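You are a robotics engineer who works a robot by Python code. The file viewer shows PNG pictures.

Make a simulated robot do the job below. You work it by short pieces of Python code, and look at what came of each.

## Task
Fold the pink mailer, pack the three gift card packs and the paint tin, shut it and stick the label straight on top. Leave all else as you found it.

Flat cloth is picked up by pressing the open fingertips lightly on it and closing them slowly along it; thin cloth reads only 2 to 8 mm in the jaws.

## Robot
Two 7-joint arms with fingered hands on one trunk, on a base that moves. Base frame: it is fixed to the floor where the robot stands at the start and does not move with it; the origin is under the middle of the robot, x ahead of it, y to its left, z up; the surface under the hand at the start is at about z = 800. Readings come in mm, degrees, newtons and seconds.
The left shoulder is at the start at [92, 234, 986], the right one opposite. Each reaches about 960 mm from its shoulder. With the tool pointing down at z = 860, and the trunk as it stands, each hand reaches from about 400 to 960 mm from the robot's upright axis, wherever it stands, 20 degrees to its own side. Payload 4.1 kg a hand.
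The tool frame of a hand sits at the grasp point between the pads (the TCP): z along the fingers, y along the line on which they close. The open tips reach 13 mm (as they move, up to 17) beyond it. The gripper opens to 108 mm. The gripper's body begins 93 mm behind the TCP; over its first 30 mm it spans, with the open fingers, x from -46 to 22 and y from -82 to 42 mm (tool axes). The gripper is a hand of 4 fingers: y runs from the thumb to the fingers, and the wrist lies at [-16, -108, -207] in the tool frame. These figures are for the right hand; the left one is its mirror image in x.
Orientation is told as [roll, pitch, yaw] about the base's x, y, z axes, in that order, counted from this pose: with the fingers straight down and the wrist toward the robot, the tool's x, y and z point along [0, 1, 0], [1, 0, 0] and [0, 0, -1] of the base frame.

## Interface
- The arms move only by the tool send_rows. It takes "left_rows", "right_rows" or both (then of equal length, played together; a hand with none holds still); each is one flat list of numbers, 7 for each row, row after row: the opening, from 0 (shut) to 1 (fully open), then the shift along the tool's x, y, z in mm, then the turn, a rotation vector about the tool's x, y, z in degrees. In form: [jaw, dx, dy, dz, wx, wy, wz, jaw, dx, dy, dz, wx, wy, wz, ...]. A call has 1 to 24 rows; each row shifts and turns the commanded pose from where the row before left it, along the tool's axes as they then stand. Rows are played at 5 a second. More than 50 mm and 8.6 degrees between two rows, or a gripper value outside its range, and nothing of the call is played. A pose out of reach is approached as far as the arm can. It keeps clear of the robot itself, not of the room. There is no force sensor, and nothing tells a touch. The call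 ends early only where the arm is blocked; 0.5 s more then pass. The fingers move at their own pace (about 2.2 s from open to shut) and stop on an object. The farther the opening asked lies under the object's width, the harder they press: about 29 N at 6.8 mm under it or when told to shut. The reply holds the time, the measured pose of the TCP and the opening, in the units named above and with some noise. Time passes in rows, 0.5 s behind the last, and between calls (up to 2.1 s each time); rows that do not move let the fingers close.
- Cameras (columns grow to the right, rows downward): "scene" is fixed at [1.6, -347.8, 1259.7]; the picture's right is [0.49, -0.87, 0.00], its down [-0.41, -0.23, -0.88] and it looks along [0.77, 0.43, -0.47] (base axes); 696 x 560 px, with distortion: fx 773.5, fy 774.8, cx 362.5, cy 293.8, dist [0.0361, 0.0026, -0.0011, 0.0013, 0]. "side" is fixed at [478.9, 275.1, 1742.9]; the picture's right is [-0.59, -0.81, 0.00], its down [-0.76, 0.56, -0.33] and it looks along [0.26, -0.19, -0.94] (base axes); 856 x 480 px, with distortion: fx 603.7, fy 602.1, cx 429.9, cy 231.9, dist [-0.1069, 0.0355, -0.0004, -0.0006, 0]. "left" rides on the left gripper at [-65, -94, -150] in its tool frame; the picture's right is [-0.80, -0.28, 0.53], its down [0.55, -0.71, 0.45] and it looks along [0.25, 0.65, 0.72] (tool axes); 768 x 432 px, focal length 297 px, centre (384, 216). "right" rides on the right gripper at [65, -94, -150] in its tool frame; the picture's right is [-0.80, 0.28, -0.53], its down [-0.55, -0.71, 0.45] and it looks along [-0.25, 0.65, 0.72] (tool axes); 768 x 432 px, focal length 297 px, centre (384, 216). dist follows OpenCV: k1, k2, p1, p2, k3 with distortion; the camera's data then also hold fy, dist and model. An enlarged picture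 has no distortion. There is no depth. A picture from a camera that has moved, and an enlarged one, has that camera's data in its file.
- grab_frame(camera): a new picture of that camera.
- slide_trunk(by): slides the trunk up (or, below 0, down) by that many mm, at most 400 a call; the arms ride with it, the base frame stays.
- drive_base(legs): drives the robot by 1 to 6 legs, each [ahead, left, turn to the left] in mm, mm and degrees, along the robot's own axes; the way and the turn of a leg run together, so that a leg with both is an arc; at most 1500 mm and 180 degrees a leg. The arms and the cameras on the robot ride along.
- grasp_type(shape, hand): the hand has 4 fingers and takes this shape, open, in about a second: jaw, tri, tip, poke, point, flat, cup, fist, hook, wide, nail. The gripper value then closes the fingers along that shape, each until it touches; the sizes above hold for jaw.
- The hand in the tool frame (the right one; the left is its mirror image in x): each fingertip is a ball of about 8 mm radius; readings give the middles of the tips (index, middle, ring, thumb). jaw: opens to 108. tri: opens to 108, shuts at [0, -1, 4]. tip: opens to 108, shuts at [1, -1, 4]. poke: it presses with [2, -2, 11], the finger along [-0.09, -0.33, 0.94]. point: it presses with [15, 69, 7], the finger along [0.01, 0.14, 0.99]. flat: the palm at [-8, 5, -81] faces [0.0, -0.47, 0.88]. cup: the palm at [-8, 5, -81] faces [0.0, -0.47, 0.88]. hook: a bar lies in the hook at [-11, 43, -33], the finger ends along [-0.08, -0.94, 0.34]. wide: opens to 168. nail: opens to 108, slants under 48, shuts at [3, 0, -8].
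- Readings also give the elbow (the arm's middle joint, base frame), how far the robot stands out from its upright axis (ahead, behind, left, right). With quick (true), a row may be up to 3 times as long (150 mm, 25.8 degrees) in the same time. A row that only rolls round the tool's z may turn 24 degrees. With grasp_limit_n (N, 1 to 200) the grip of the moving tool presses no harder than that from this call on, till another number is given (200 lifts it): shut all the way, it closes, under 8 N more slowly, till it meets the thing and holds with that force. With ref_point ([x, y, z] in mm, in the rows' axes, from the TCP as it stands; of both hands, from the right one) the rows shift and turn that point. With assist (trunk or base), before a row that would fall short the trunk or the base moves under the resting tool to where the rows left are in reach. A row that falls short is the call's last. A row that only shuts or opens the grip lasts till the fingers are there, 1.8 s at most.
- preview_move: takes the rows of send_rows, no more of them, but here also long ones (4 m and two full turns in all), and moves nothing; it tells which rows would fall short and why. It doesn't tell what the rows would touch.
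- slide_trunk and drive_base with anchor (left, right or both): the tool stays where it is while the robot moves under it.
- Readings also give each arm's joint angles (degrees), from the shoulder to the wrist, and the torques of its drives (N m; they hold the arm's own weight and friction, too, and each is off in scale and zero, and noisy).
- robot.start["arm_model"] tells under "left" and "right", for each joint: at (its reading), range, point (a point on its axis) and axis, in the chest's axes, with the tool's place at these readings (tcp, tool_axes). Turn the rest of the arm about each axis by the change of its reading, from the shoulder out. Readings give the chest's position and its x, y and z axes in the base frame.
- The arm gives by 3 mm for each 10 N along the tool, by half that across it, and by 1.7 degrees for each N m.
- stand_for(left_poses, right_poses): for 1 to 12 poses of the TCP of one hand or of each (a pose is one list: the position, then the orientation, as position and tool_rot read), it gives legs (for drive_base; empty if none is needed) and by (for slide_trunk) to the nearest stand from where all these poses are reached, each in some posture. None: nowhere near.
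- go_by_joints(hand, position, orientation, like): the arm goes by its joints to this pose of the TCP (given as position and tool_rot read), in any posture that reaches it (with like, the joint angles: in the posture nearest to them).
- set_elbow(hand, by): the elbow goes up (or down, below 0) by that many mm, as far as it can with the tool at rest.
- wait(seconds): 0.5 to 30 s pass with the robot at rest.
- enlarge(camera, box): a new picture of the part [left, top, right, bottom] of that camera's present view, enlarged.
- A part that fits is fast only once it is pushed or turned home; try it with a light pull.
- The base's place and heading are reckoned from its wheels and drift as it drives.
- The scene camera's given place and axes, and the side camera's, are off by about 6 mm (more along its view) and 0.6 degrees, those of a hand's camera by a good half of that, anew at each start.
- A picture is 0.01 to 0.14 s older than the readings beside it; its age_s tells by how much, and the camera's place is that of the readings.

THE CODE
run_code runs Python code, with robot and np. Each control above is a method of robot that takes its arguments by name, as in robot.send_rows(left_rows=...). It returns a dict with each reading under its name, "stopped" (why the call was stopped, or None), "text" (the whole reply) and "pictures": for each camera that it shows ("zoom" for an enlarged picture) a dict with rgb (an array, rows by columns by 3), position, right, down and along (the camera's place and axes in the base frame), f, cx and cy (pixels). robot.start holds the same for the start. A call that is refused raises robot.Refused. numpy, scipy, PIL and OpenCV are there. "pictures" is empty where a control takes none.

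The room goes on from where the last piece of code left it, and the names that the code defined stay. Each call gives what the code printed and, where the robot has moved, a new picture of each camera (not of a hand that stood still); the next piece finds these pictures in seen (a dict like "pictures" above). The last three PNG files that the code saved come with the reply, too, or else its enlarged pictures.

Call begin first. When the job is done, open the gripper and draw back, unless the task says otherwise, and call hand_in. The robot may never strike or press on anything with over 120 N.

Request:
begin()

```text
The code runs in /workdir/runs/start0.
time: 0.0
left_position: [621.2, 129.9, 995.8]
left_tool_rot: [0.1, 0.1, 0.0]
left_gripper_width: 107.5
left_shape: jaw
left_fingertips: [[-9.3, 61.5, 4.1], [9.9, 61.0, 4.3], [27.7, 61.9, -0.3], [7.1, -61.1, 1.7]]
left_joint angles: [82.6, 51.0, -42.2, 118.2, 68.9, -108.0, 74.1]
left_joint torques: [25.34, 9.18, 7.19, 0.55, -1.52, -0.08, 0.23]
left_elbow: [421.2, 427.7, 1027.0]
right_position: [579.2, -312.2, 945.3]
right_tool_rot: [0.1, 0.1, 0.0]
right_gripper_width: 107.7
right_shape: jaw
right_fingertips: [[9.2, 60.9, 3.7], [-10.2, 62.6, 4.2], [-28.0, 62.5, -0.2], [-7.6, -61.2, 1.4]]
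right_joint angles: [63.5, 77.4, -27.3, 106.5, -103.6, 91.7, -140.4]
right_joint torques: [21.61, 11.14, 5.56, -1.5, 0.21, -0.37, 0.07]
right_elbow: [283.4, -565.0, 1014.8]
trunk travel left (down, up): [-475.0, 465.0]
robot x, y, heading: [-0.5, 1.9, 0.0]
stands out: [703.0, 289.0, 503.0, 646.0]
chest position: [4.3, -0.3, 967.2]
chest axes: [[1.0, 0.0, -0.0041], [0.0, 1.0, 0.0009], [0.0041, -0.0009, 1.0]]
at 0 s; pictures: scene, right, left, side
```

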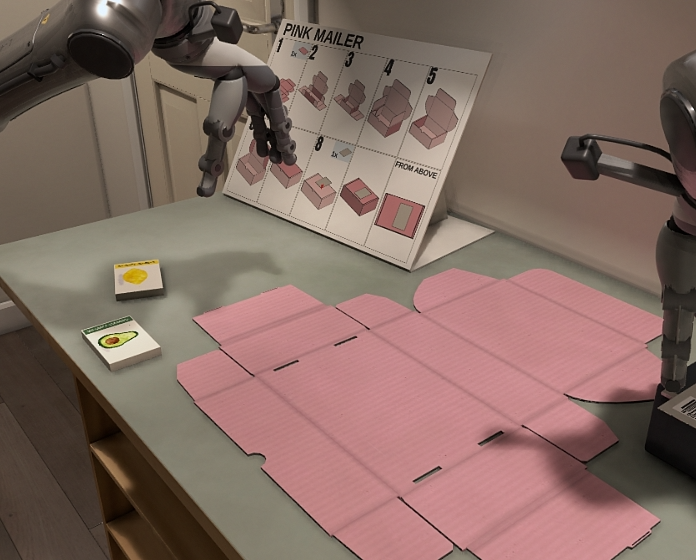

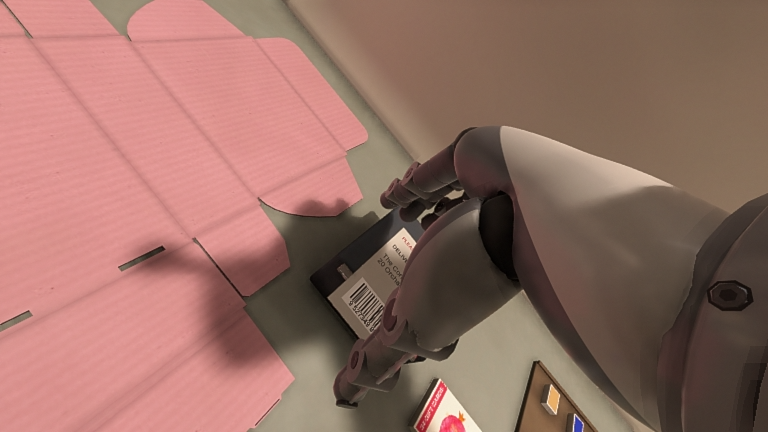

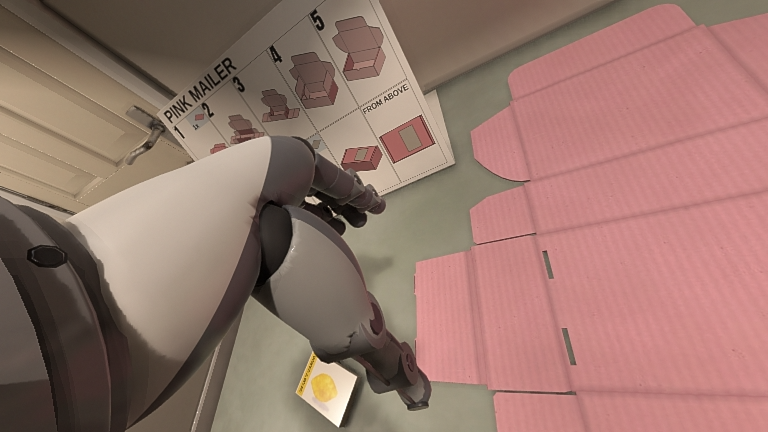

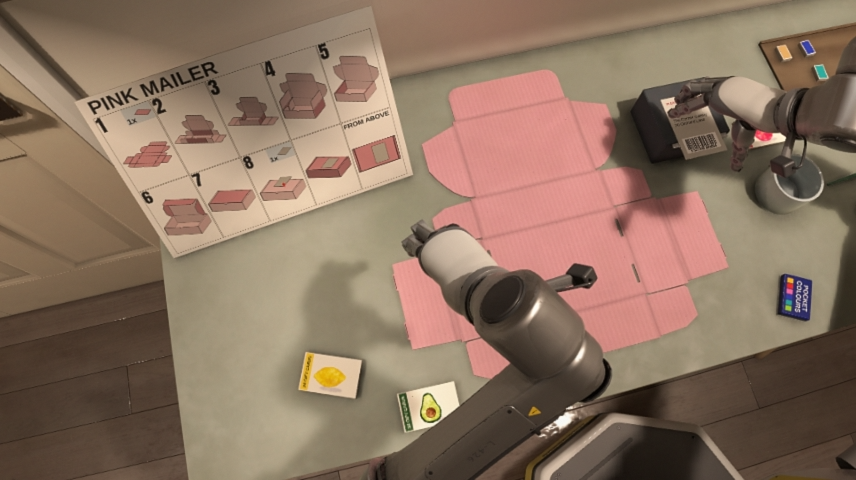

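```python
import json
from PIL import Image
print(robot.start.keys())
print(robot.start['arm_model'])
r=robot.enlarge(camera='side',box=[60,0,420,260])
Image.fromarray(r['pictures']['zoom']['rgb']).save('a.png')
r=robot.enlarge(camera='scene',box=[210,10,500,280])
Image.fromarray(r['pictures']['zoom']['rgb']).save('b.png')
r=robot.enlarge(camera='side',box=[600,0,856,340])
Image.fromarray(r['pictures']['zoom']['rgb']).save('c.png')
print(r['text'])
print({k:v for k,v in r['pictures']['zoom'].items() if k!='rgb'})
```

```text
dict_keys(['stopped', 'text', 'time', 'left_position', 'left_tool_rot', 'left_gripper_width', 'left_shape', 'left_fingertips', 'left_joint angles', 'left_joint torques', 'left_elbow', 'right_position', 'right_tool_rot', 'right_gripper_width', 'right_shape', 'right_fingertips', 'right_joint angles', 'right_joint torques', 'right_elbow', 'trunk travel left (down, up)', 'robot x, y, heading', 'stands out', 'chest position', 'chest axes', 'pictures', 'arm_model'])
{'left': {'at': [82.64, 51.01, -42.16, 118.24, 68.9, -108.03, 74.13], 'range': [[-66.0, 170.0], [-23.0, 147.0], [-147.0, 147.0], [2.0, 144.0], [-164.0, 164.0], [-115.0, 115.0], [-172.0, 172.0]], 'point': [[66.0, 166.5, 0.4], [87.5, 234.5, 18.6], [182.1, 299.2, 26.1], [417.5, 426.9, 59.4], [449.2, 335.0, 111.3], [503.2, 147.6, 240.2], [536.6, 147.6, 196.5]], 'axis': [[0.0012, -0.9556, -0.2947], [0.1242, -0.2923, 0.9482], [-0.8237, -0.5632, -0.0658], [0.3268, -0.3767, -0.8668], [-0.0186, 0.9144, -0.4044], [-0.7639, -0.2739, -0.5843], [-0.6076, 0.0005, 0.7942]], 'slides': [False, False, False, False, False, False, False], 'tcp': [612.9, 131.3, 34.0], 'tool_axes': [[-0.0001, 1.0, -0.0007], [1.0, 0.0001, 0.0073], [0.0073, -0.0007, -1.0]]}, 'right': {'at': [63.48, 77.35, -27.31, 106.49, -103.58, 91.66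, -140.36], 'range': [[-66.0, 170.0], [-23.0, 147.0], [-147.0, 147.0], [2.0, 144.0], [-164.0, 164.0], [-115.0, 115.0], [-172.0, 172.0]], 'point': [[66.0, -164.8, 0.7], [85.4, -234.9, 12.4], [136.5, -337.6, 17.7], [279.5, -564.6, 46.8], [362.3, -520.6, 104.7], [462.5, -327.2, 189.5], [495.9, -327.2, 145.8]], 'axis': [[-0.0012, -0.9551, 0.2963], [-0.4429, -0.2652, -0.8565], [0.445, -0.8943, 0.0467], [-0.4884, -0.1986, 0.8497], [0.5934, 0.6384, 0.4902], [-0.5073, 0.7695, -0.388], [0.6075, -0.0001, -0.7943]], 'slides': [False, False, False, False, False, False, False], 'tcp': [572.2, -311.0, -16.7], 'tool_axes': [[-0.0006, 1.0, -0.0006], [1.0, 0.0006, 0.0071], [0.0071, -0.0006, -1.0]]}}
1.32 times; it has an f, cx and cy of its own
{'position': array([ 478.9,  275.1, 1742.9]), 'right': array([-0.5897, -0.8076,  0.    ]), 'down': array([-0.7631,  0.5571, -0.3277]), 'along': array([ 0.2646, -0.1932, -0.9448]), 'f': 799.8, 'cx': 222.3, 'cy': 327.4, 'age_s': 0.126}
at 0 s; pictures: a.png, b.png, c.png
```

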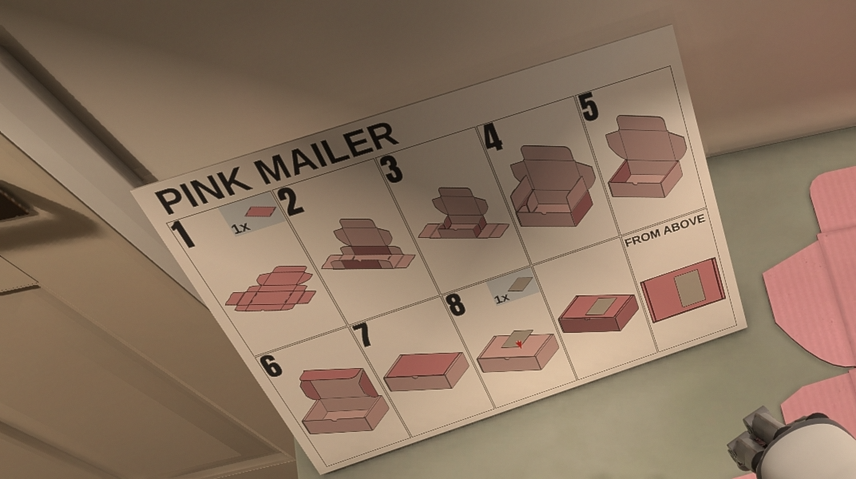

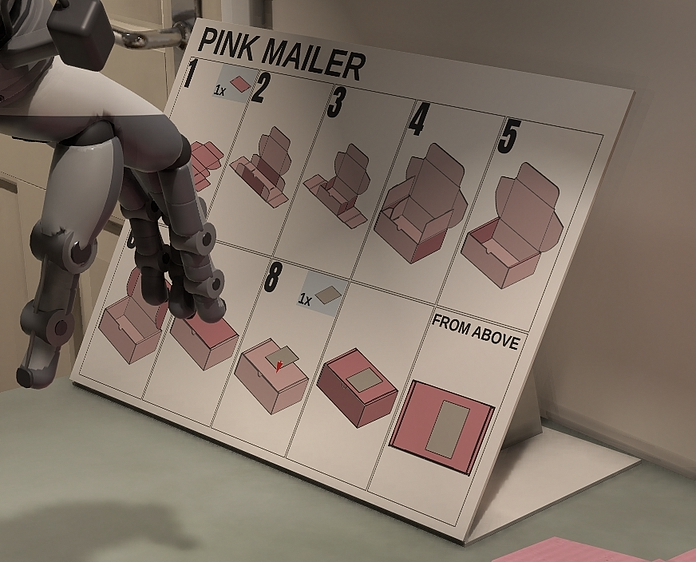

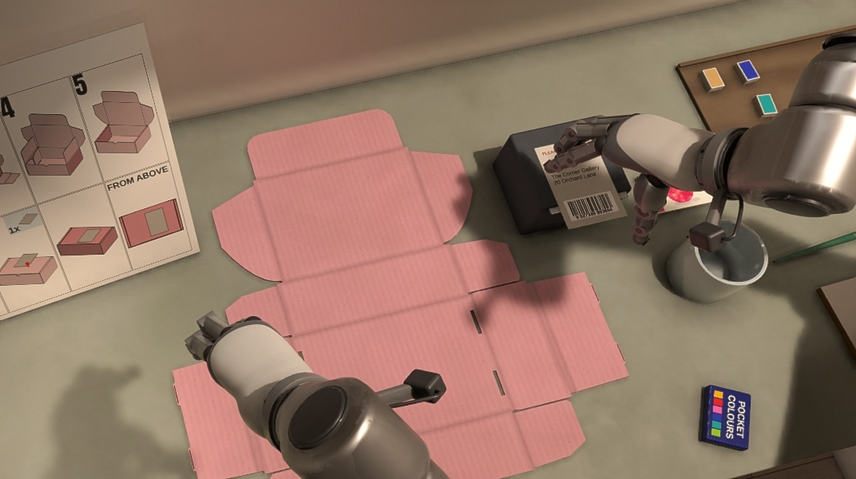

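```python
r=robot.enlarge(camera='side',box=[105,70,265,180])
Image.fromarray(r['pictures']['zoom']['rgb']).save('a.png')
r=robot.enlarge(camera='side',box=[235,35,395,135])
Image.fromarray(r['pictures']['zoom']['rgb']).save('b.png')
r=robot.enlarge(camera='side',box=[150,160,310,250])
Image.fromarray(r['pictures']['zoom']['rgb']).save('c.png')
```

```text
at 0 s; pictures: a.png, b.png, c.png
```

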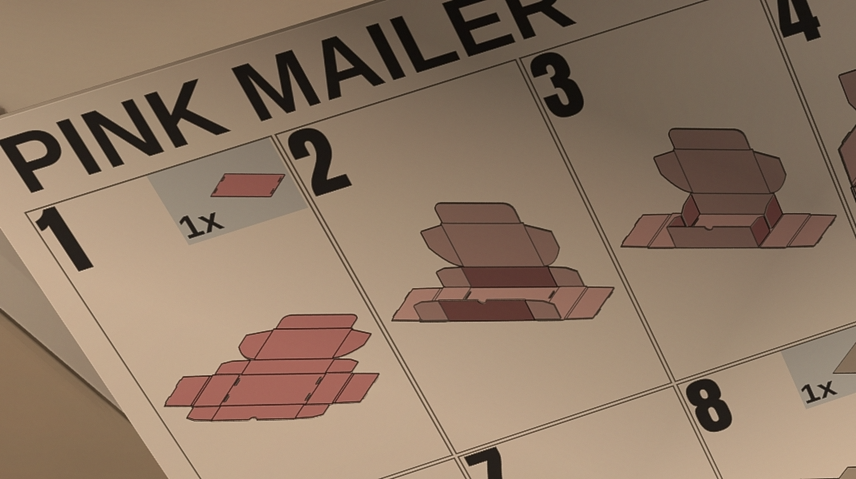

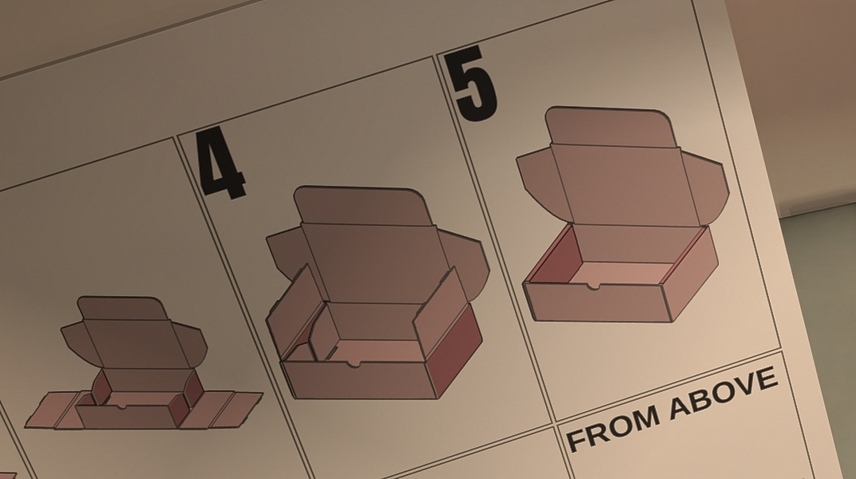

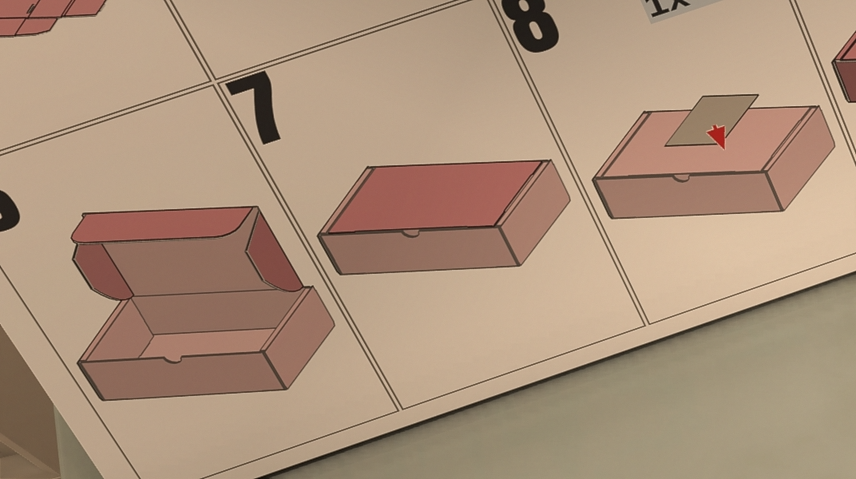

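```python
r=robot.enlarge(camera='scene',box=[290,55,400,145])
Image.fromarray(r['pictures']['zoom']['rgb']).save('a.png')
r=robot.enlarge(camera='scene',box=[355,65,470,160])
Image.fromarray(r['pictures']['zoom']['rgb']).save('b.png')
r=robot.enlarge(camera='scene',box=[295,140,440,250])
Image.fromarray(r['pictures']['zoom']['rgb']).save('c.png')
```

```text
at 0 s; pictures: a.png, b.png, c.png
```

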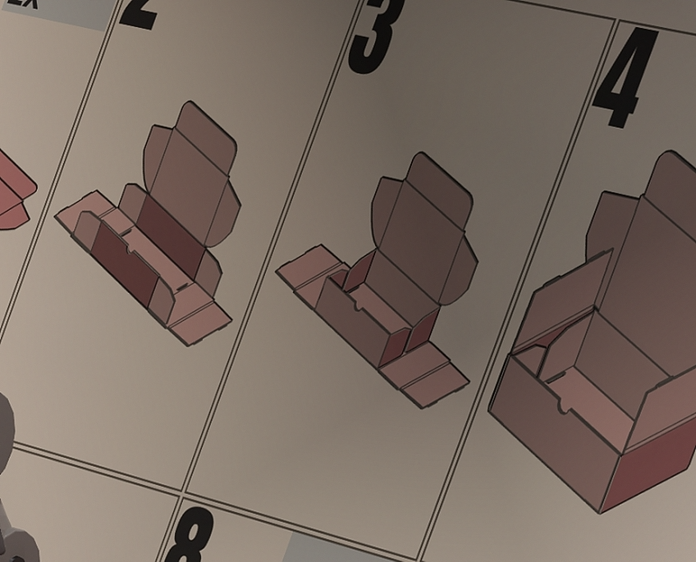

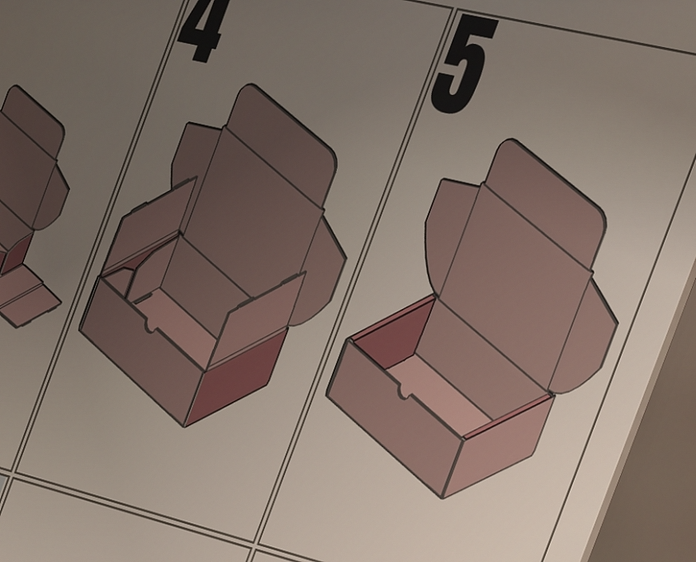

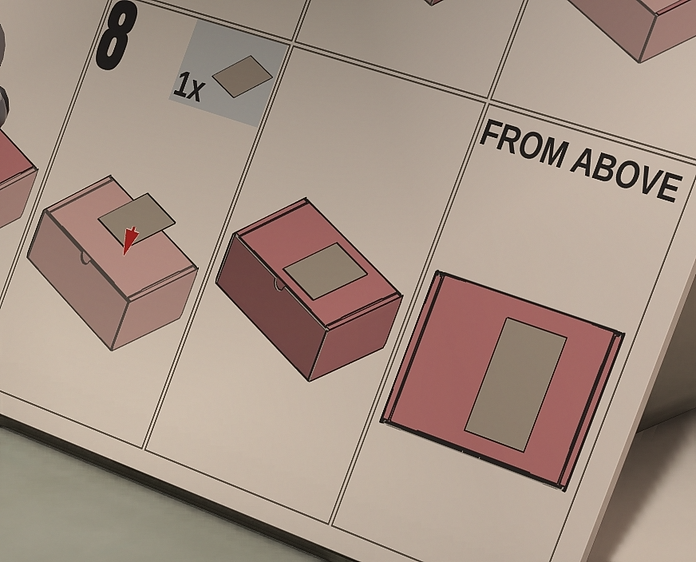

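```python
lib = r'''
import numpy as np, cv2
from PIL import Image, ImageDraw
from scipy.spatial.transform import Rotation as Rot
R0=np.array([[0,1,0],[1,0,0],[0,0,-1.]]).T
def rpy2R(rpy): return Rot.from_euler('xyz',rpy,degrees=True).as_matrix()@R0
def R2rpy(R): return Rot.from_matrix(R@R0.T).as_euler('xyz',degrees=True)
def camK(p):
    return np.array([[p['f'],0,p['cx']],[0,p.get('fy',p['f']),p['cy']],[0,0,1.]]), np.array(p.get('dist',[0,0,0,0,0]),float)
def camR(p):
    M=np.array([p['right'],p['down'],p['along']],float)
    U,S,V=np.linalg.svd(M); return U@V
def ray(p,uv):
    K,d=camK(p)
    n=cv2.undistortPoints(np.array([[uv]],float),K,d)[0,0]
    v=camR(p).T@np.array([n[0],n[1],1.]); return np.array(p['position'],float),v/np.linalg.norm(v)
def onz(p,uv,z):
    o,v=ray(p,uv); return o+v*(z-o[2])/v[2]
def proj(p,X):
    K,d=camK(p); X=np.atleast_2d(np.array(X,float))
    Xc=(X-np.array(p['position']))@camR(p).T
    uv,_=cv2.projectPoints(Xc,np.zeros(3),np.zeros(3),K,d); return uv[:,0,:]
def tri(*pairs):
    A=np.zeros((3,3));b=np.zeros(3);rs=[]
    for p,uv in pairs:
        o,v=ray(p,uv);M=np.eye(3)-np.outer(v,v);A+=M;b+=M@o;rs.append((o,M))
    X=np.linalg.solve(A,b)
    return X,[float(np.linalg.norm(M@(X-o))) for o,M in rs]
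def ortho(p,z,xr,yr,s=2.0,grid=50):
    # picture up = +x, picture left = +y
    H=int((xr[1]-xr[0])*s);W=int((yr[1]-yr[0])*s)
    xs=xr[1]-np.arange(H)/s; ys=yr[1]-np.arange(W)/s
    X,Y=np.meshgrid(xs,ys,indexing='ij')
    P=np.stack([X,Y,np.full_like(X,z)],-1).reshape(-1,3)
    K,d=camK(p);Xc=(P-np.array(p['position']))@camR(p).T
    x=Xc[:,0]/Xc[:,2];y=Xc[:,1]/Xc[:,2];r2=x*x+y*y
    k=1+d[0]*r2+d[1]*r2*r2+d[4]*r2**3
    xd=x*k+2*d[2]*x*y+d[3]*(r2+2*x*x);yd=y*k+d[2]*(r2+2*y*y)+2*d[3]*x*y
    u=(K[0,0]*xd+K[0,2]);v=(K[1,1]*yd+K[1,2]);u[Xc[:,2]<=0]=-10
    im=cv2.remap(np.ascontiguousarray(p['rgb']),u.reshape(H,W).astype('f4'),v.reshape(H,W).astype('f4'),cv2.INTER_CUBIC)
    if grid:
        for gx in np.arange(np.ceil(xr[0]/grid)*grid,xr[1],grid):
            r=int((xr[1]-gx)*s)
            cv2.putText(im,'%d'%gx,(2,r-2),0,0.4,(255,255,0),1)
            for gy in np.arange(np.ceil(yr[0]/grid)*grid,yr[1],grid):
                c=int((yr[1]-gy)*s); cv2.drawMarker(im,(c,r),(0,255,255),cv2.MARKER_CROSS,5,1)
        for gy in np.arange(np.ceil(yr[0]/grid)*grid,yr[1],grid):
            c=int((yr[1]-gy)*s); cv2.putText(im,'%d'%gy,(c+2,12),0,0.4,(255,255,0),1)
    return im
def save(im,n): Image.fromarray(im).save(n)
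np.set_printoptions(precision=1,suppress=True,linewidth=200)
'''
open('lib.py','w').write(lib); exec(lib)
P=robot.start['pictures']
print({k:{a:b for a,b in v.items() if a!='rgb'} for k,v in P.items()})
save(ortho(P['side'],800,(330,950),(-650,500),1.1),'a.png')
save(ortho(P['scene'],800,(330,950),(-650,500),1.1),'b.png')
save(ortho(P['right'],800,(330,950),(-650,500),1.1),'c.png')
```

```text
{'scene': {'position': array([   1.6, -347.8, 1259.7]), 'right': array([ 0.5, -0.9,  0. ]), 'down': array([-0.4, -0.2, -0.9]), 'along': array([ 0.8,  0.4, -0.5]), 'f': 773.5, 'cx': 362.5, 'cy': 293.8, 'fy': 774.8, 'dist': array([ 0.,  0., -0.,  0.,  0.]), 'model': 'radial', 'age_s': 0.102}, 'right': {'position': array([ 486.7, -248. , 1096.4]), 'right': array([ 0.3, -0.8,  0.5]), 'down': array([-0.7, -0.5, -0.4]), 'along': array([ 0.6, -0.2, -0.7]), 'f': 297.1, 'cx': 384.0, 'cy': 216.0, 'age_s': 0.097}, 'left': {'position': array([ 527. ,   64.2, 1148.2]), 'right': array([-0.3, -0.8, -0.5]), 'down': array([-0.7,  0.6, -0.4]), 'along': array([ 0.6,  0.3, -0.7]), 'f': 297.1, 'cx': 384.0, 'cy': 216.0, 'age_s': 0.105}, 'side': {'position': array([ 478.9,  275.1, 1742.9]), 'right': array([-0.6, -0.8,  0. ]), 'down': array([-0.8,  0.6, -0.3]), 'along': array([ 0.3, -0.2, -0.9]), 'f': 603.7, 'cx': 429.9, 'cy': 231.9, 'fy': 602.1, 'dist': array([-0.1,  0. , -0. , -0. ,  0. ]), 'model': 'radial', 'age_s': 0.126}}
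at 0 s; pictures: a.png, b.png, c.png
```

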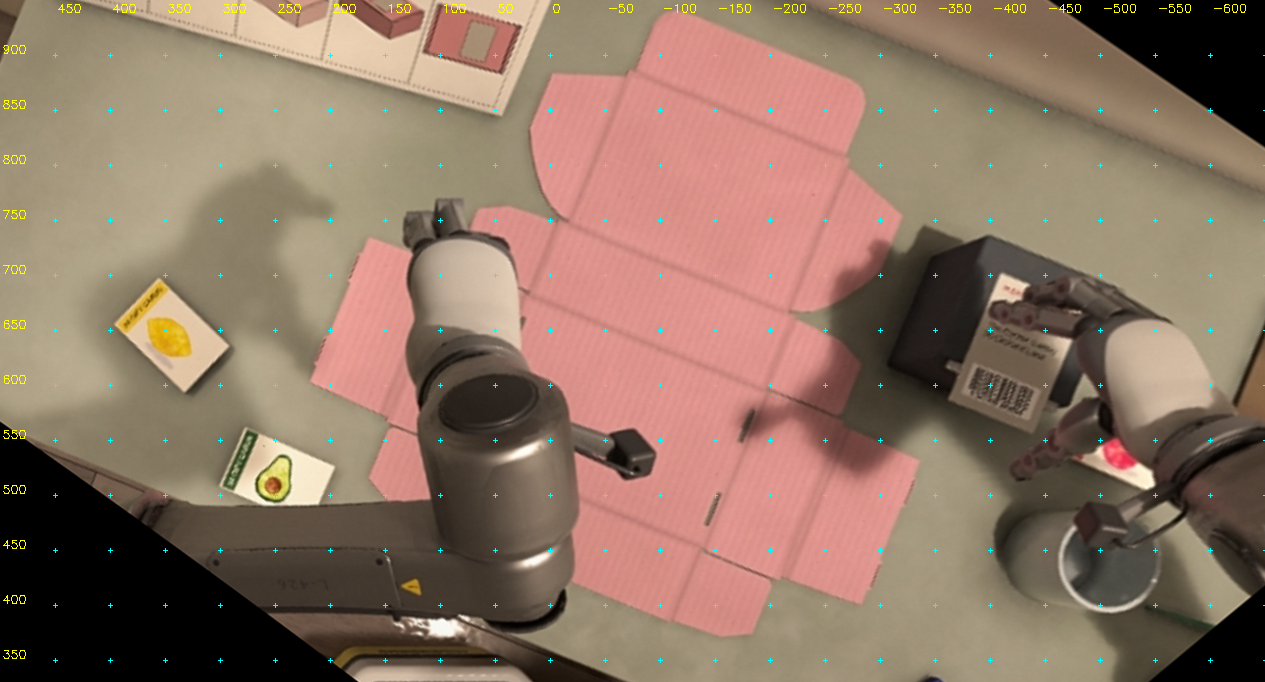

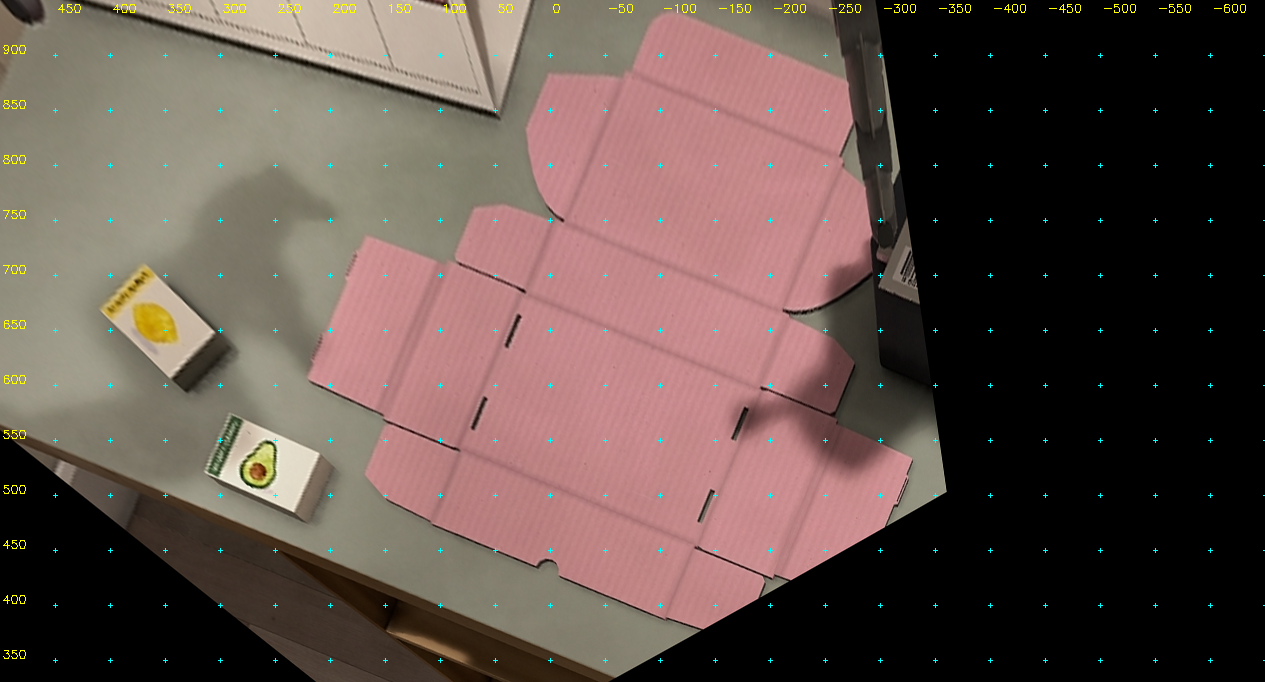

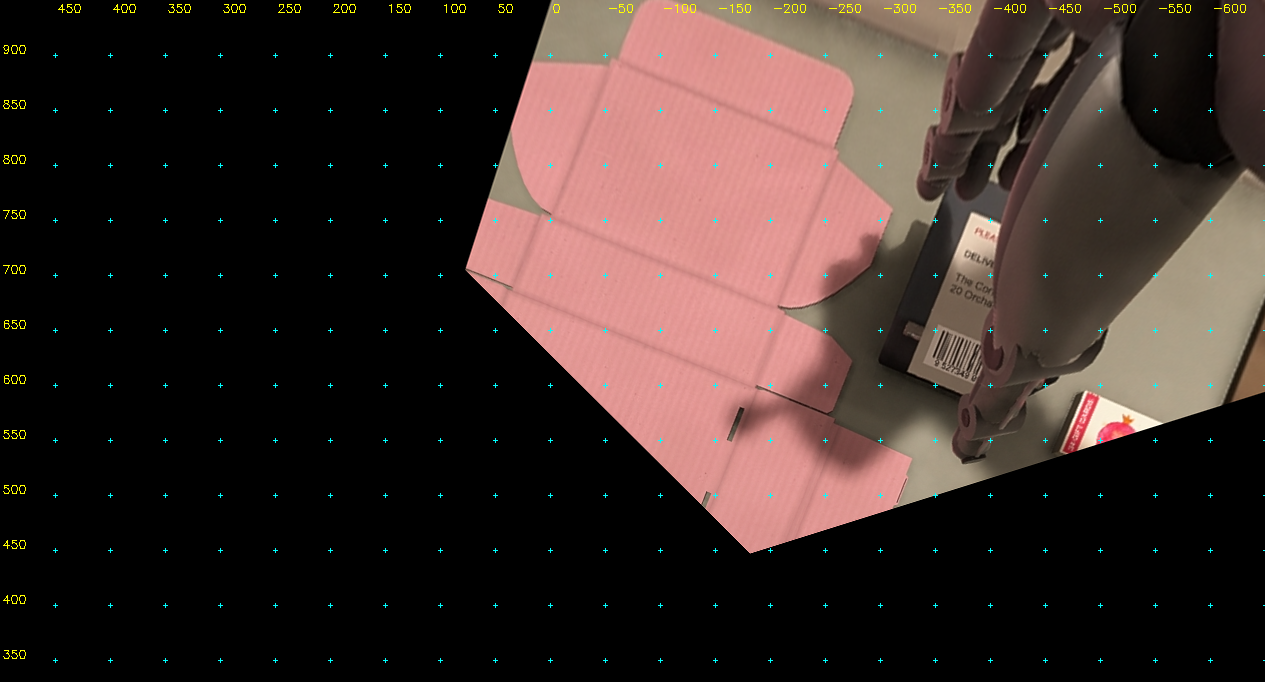

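```python
import time
lib2 = r'''
class S: pass
if 'st' not in globals():
    st=S(); st.cmd={}; st.jaw={'left':1.0,'right':1.0}; st.last=None; st.pics={}
def upd(r):
    if 'left_position' in r: st.last=r
    for k,v in (r.get('pictures') or {}).items(): st.pics[k]=v
    return r
def meas(h,r=None):
    r=r or st.last
    return np.array(r[h+'_position'],float), rpy2R(r[h+'_tool_rot'])
def sync(h,r=None): st.cmd[h]=meas(h,r)
def interp(a,b,n):
    (p0,Ra),(p1,Rb)=a,b
    w=Rot.from_matrix(Ra.T@Rb).as_rotvec()
    return [(p0+(p1-p0)*k/n, Ra@Rot.from_rotvec(w*k/n).as_matrix()) for k in range(1,n+1)]
def nsteps(a,b,mm,deg):
    d=np.linalg.norm(b[0]-a[0]); an=np.degrees(Rot.from_matrix(a[1].T@b[1]).magnitude())
    return max(1,int(np.ceil(max(d/mm,an/deg)-1e-6)))
def torows(start,poses,jaws):
    rows=[];p,R=start
    for (q,Q),j in zip(poses,jaws):
        rows+= [float(j)]+[float(x) for x in R.T@(q-p)]+[float(x) for x in np.degrees(Rot.from_matrix(R.T@Q).as_rotvec())]
        p,R=q,Q
    return rows
def play(seq,verbose=True,**kw):
    # seq: {hand:[(p,R,jaw),...]} equal length
    n=len(next(iter(seq.values())));i=0;r=None
    while i<n:
        args={}
        for h,L in seq.items():
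            ch=L[i:i+24]
            args[h+'_rows']=torows(st.cmd[h],[(c[0],c[1]) for c in ch],[c[2] for c in ch])
        r=upd(robot.send_rows(**args,**kw))
        for h,L in seq.items():
            c=L[i:i+24][-1]; st.cmd[h]=(c[0],c[1]); st.jaw[h]=c[2]
        bad = r['stopped'] or ('short' in r['text']) 
        if bad:
            print('STOPPED/short:',r['stopped'],'|',[l for l in r['text'].split('\n') if ':' not in l[:32] or 'short' in l])
            for h in seq: sync(h)
            st.bad=True
            raise RuntimeError('move stopped')
        i+=24
    if verbose: rep(list(seq))
    return r
def rep(hs=('left','right')):
    for h in hs:
        p,R=meas(h);c,C=st.cmd[h]
        print(h,'t=%.1f'%st.last['time'],'pos',p,'rpy',np.array(st.last[h+'_tool_rot']),'err',p-c,'%.1fdeg'%np.degrees(Rot.from_matrix(C.T@R).magnitude()),'w',st.last[h+'_gripper_width'])
def build(wps,mm=35,deg=7):
    # wps: list of dicts {hand:(p,R[,jaw])}, optional 'mm','deg','n'
    hs=[h for h in ('left','right') if any(h in w for w in wps)]
    cur={h:st.cmd[h] for h in hs}; cj={h:st.jaw[h] for h in hs}; seq={h:[] for h in hs}
    for w in wps:
        tg={}
        for h in hs:
            t=w.get(h)
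            if t is None: tg[h]=(cur[h][0],cur[h][1],cj[h])
            else: tg[h]=(cur[h][0] if t[0] is None else np.array(t[0],float), cur[h][1] if t[1] is None else t[1], t[2] if len(t)>2 else cj[h])
        n=max([nsteps(cur[h],tg[h][:2],w.get('mm',mm),w.get('deg',deg)) for h in hs]+[w.get('n',1)])
        for h in hs:
            for k,(p,R) in enumerate(interp(cur[h],tg[h][:2],n)):
                seq[h].append((p,R,cj[h]+(tg[h][2]-cj[h])*(k+1)/n))
            cur[h]=tg[h][:2];cj[h]=tg[h][2]
    return seq
def go(*wps,mm=35,deg=7,**kw): return play(build(wps,mm,deg),**kw)
def prev(*wps):
    seq=build(wps,mm=1e4,deg=60)
    args={h+'_rows':torows(st.cmd[h],[(c[0],c[1]) for c in L],[c[2] for c in L]) for h,L in seq.items()}
    r=robot.preview_move(**args); print(r['text']); return r
def grab(c): 
    r=robot.grab_frame(camera=c); p=r['pictures'][c]; st.pics[c]=p; return p
def zoom(c,box,n=None):
    p=robot.enlarge(camera=c,box=[int(b) for b in box])['pictures']['zoom']
    if n: save(p['rgb'],n)
    return p
def shape(h,s):
    r=upd(robot.grasp_type(shape=s,hand=h)); st.jaw[h]=1.0; print(h,s,r[h+'_fingertips']); return r
'''
open('lib2.py','w').write(lib2); exec(lib2)
upd(robot.start); sync('left'); sync('right')
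r=go({'left':([560,420,1080],rpy2R([0,0,0])),'right':([520,-400,1100],rpy2R([0,0,0]))})
print(r['text'])
```

```text
left t=3.0 pos [ 559.8  421.  1080.7] rpy [0.1 0.1 0. ] err [-0.2  1.   0.7] 0.1deg w 107.5
right t=3.0 pos [ 518.8 -399.7 1102.5] rpy [0.1 0.1 0. ] err [-1.2  0.3  2.5] 0.1deg w 107.7
time: 3.0
left_position: [559.8, 421.0, 1080.7]
left_tool_rot: [0.1, 0.1, 0.0]
left_gripper_width: 107.5
left_shape: jaw
left_fingertips: [[-9.3, 61.5, 4.1], [9.9, 61.0, 4.3], [27.7, 61.9, -0.3], [7.1, -61.1, 1.7]]
left_joint angles: [74.3, 91.1, -30.5, 111.8, 92.0, -93.8, 41.8]
left_joint torques: [16.25, 11.13, 6.32, 0.57, -1.26, 0.29, 0.2]
left_elbow: [214.6, 582.5, 1083.0]
right_position: [518.8, -399.7, 1102.5]
right_tool_rot: [0.1, 0.1, 0.0]
right_gripper_width: 107.7
right_shape: jaw
right_fingertips: [[9.2, 60.9, 3.7], [-10.2, 62.6, 4.2], [-28.0, 62.5, -0.2], [-7.6, -61.2, 1.4]]
right_joint angles: [75.6, 88.9, -23.6, 92.8, -90.4, 102.5, -155.8]
right_joint torques: [17.71, 8.51, 4.06, -2.5, 0.26, -0.47, 0.07]
right_elbow: [229.2, -579.0, 1086.4]
left joints allow a turn about the tool's z of: [100.0, -140.0]
right joints allow a turn about the tool's z of: [120.0, -10.0]
trunk travel left (down, up): [-475.0, 465.0]
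robot x, y, heading: [-0.5, 1.9, 0.0]
stands out: [642.0, 289.0, 656.0, 650.0]
chest position: [3.2, 0.0, 967.5]
chest axes: [[1.0, 0.0, -0.003], [0.0, 1.0, 0.0001], [0.003, -0.0001, 1.0]]
at 3 s; pictures: scene, right, left, side
```

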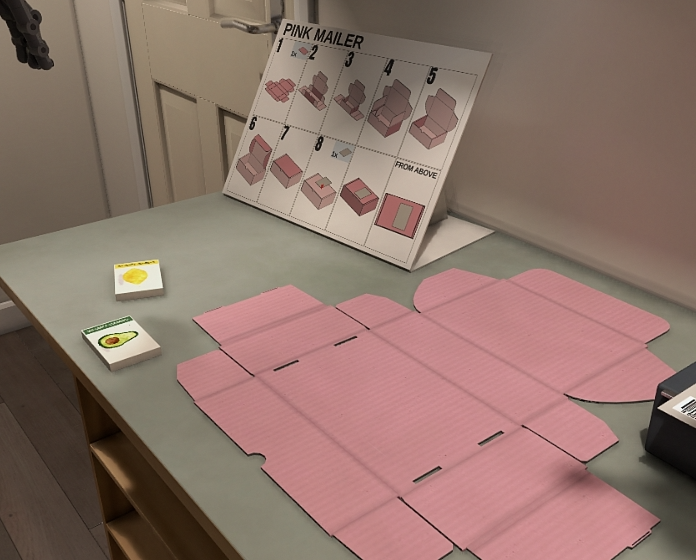

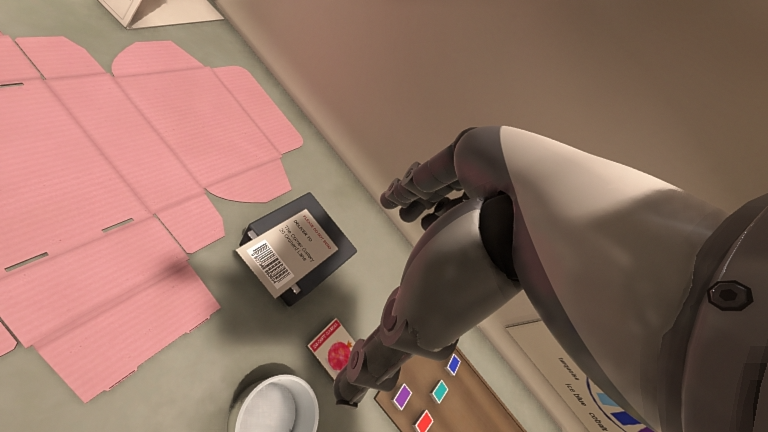

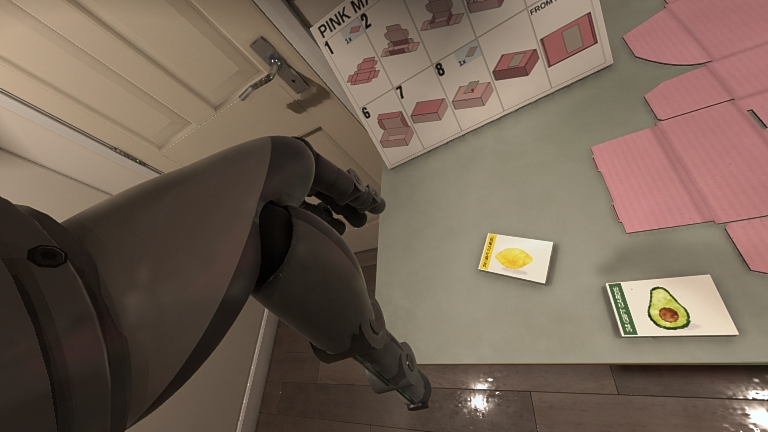

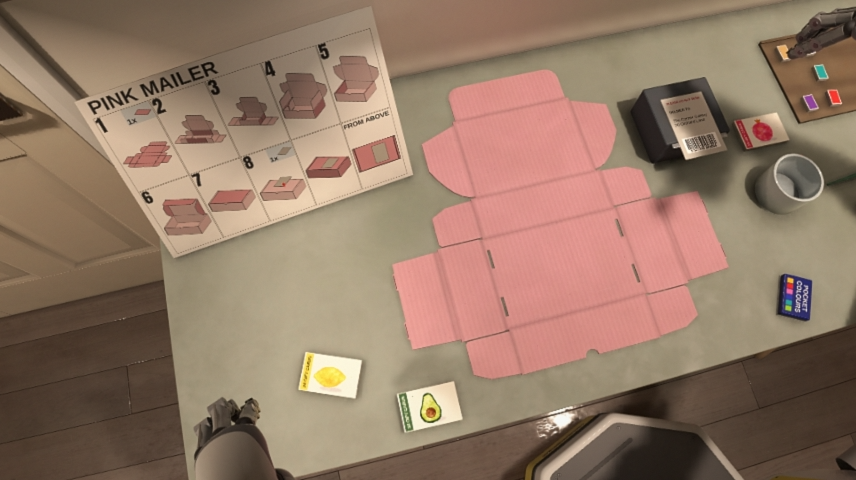

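```python
exec(open('lib.py').read())
z1=zoom('side',[380,55,740,390],'a.png')
z2=zoom('side',[620,20,856,340],'b.png')
z3=zoom('scene',[330,380,696,560],'c.png')
```

```text
at 3 s; pictures: a.png, b.png, c.png
```

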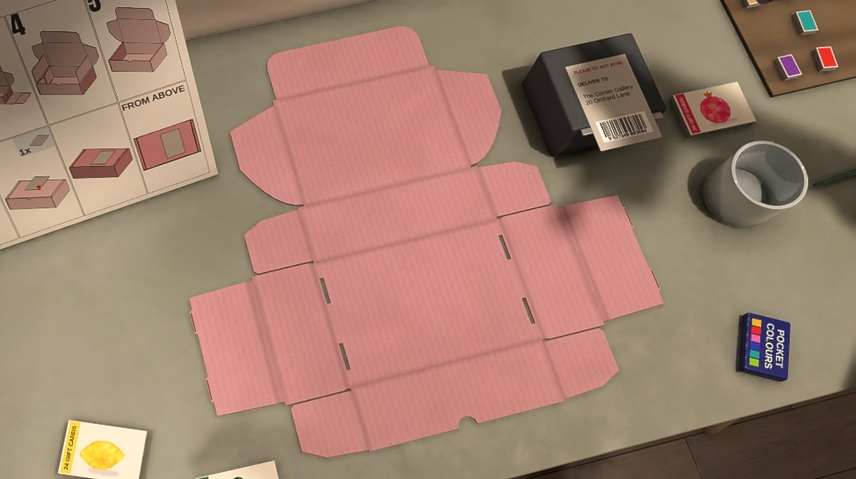

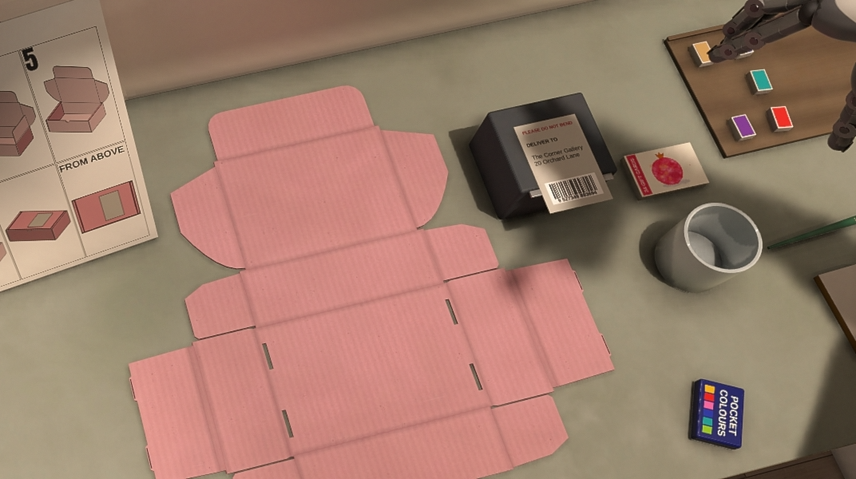

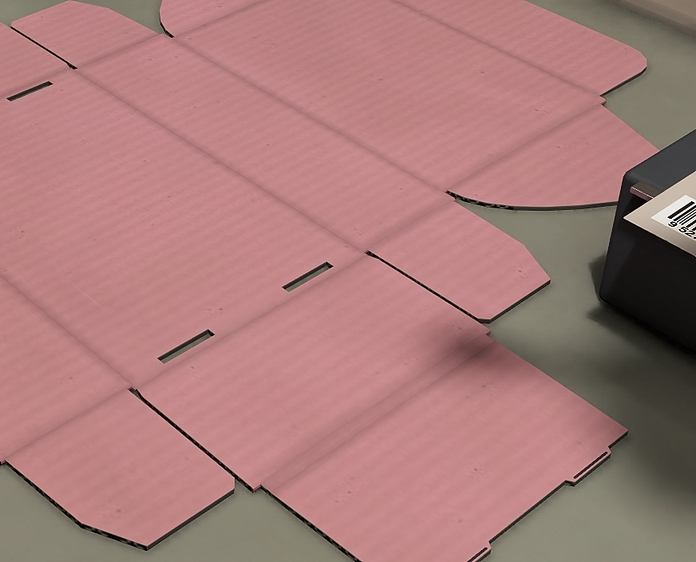

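```python
z1=zoom('scene',[570,470,690,560],'a.png')
z2=zoom('scene',[375,420,495,520],'b.png')
z3=zoom('side',[625,70,775,170],'c.png')
```

```text
at 3 s; pictures: a.png, b.png, c.png
```

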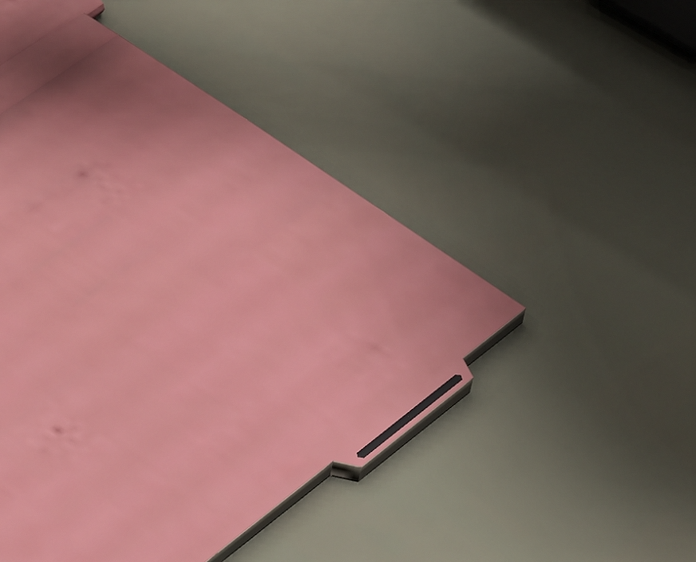

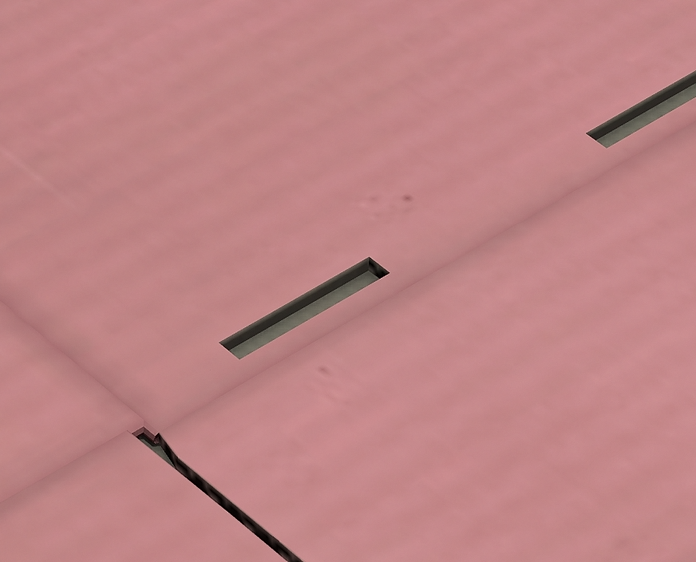

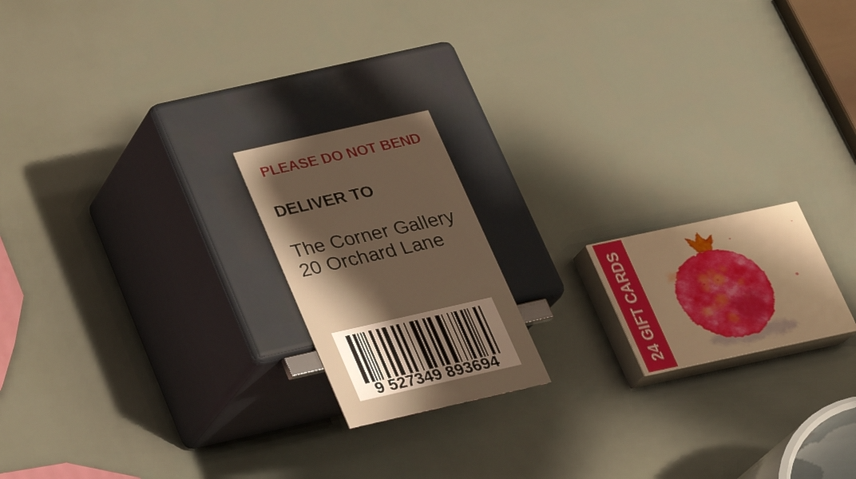

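```python
P0={k:v for k,v in st.pics.items()}
r=upd(robot.drive_base(legs=[[-40,180,0],[0,0,-22.4],[60,16,0]]))
print(r['text'])
sync('left');sync('right')
```

```text
time: 6.9
left_position: [697.6, 350.9, 1082.5]
left_tool_rot: [0.0, -0.1, -22.0]
left_gripper_width: 107.5
left_shape: jaw
left_fingertips: [[-9.3, 61.5, 4.1], [9.9, 61.0, 4.3], [27.7, 61.9, -0.3], [7.1, -61.1, 1.7]]
left_joint angles: [74.1, 91.3, -30.4, 111.9, 92.1, -93.6, 41.8]
left_joint torques: [16.88, 10.2, 5.88, -0.36, -1.38, 0.25, 0.22]
left_elbow: [440.6, 632.2, 1083.8]
right_position: [351.2, -395.0, 1102.7]
right_tool_rot: [0.1, 0.0, -22.0]
right_gripper_width: 107.7
right_shape: jaw
right_fingertips: [[9.2, 60.9, 3.7], [-10.2, 62.6, 4.2], [-28.0, 62.5, -0.2], [-7.6, -61.2, 1.4]]
right_joint angles: [75.5, 89.0, -23.5, 93.0, -90.4, 102.4, -155.8]
right_joint torques: [16.77, 7.17, 3.78, -2.71, 0.16, -0.53, 0.03]
right_elbow: [14.0, -450.8, 1086.2]
trunk travel left (down, up): [-475.0, 465.0]
robot x, y, heading: [24.3, 167.1, -22.2]
stands out: [641.0, 289.0, 656.0, 651.0]
chest position: [24.1, 169.2, 967.8]
chest axes: [[0.9271, -0.3747, -0.0025], [0.3747, 0.9271, 0.0001], [0.0022, -0.001, 1.0]]
at 7 s; pictures: scene, right, left, side
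```

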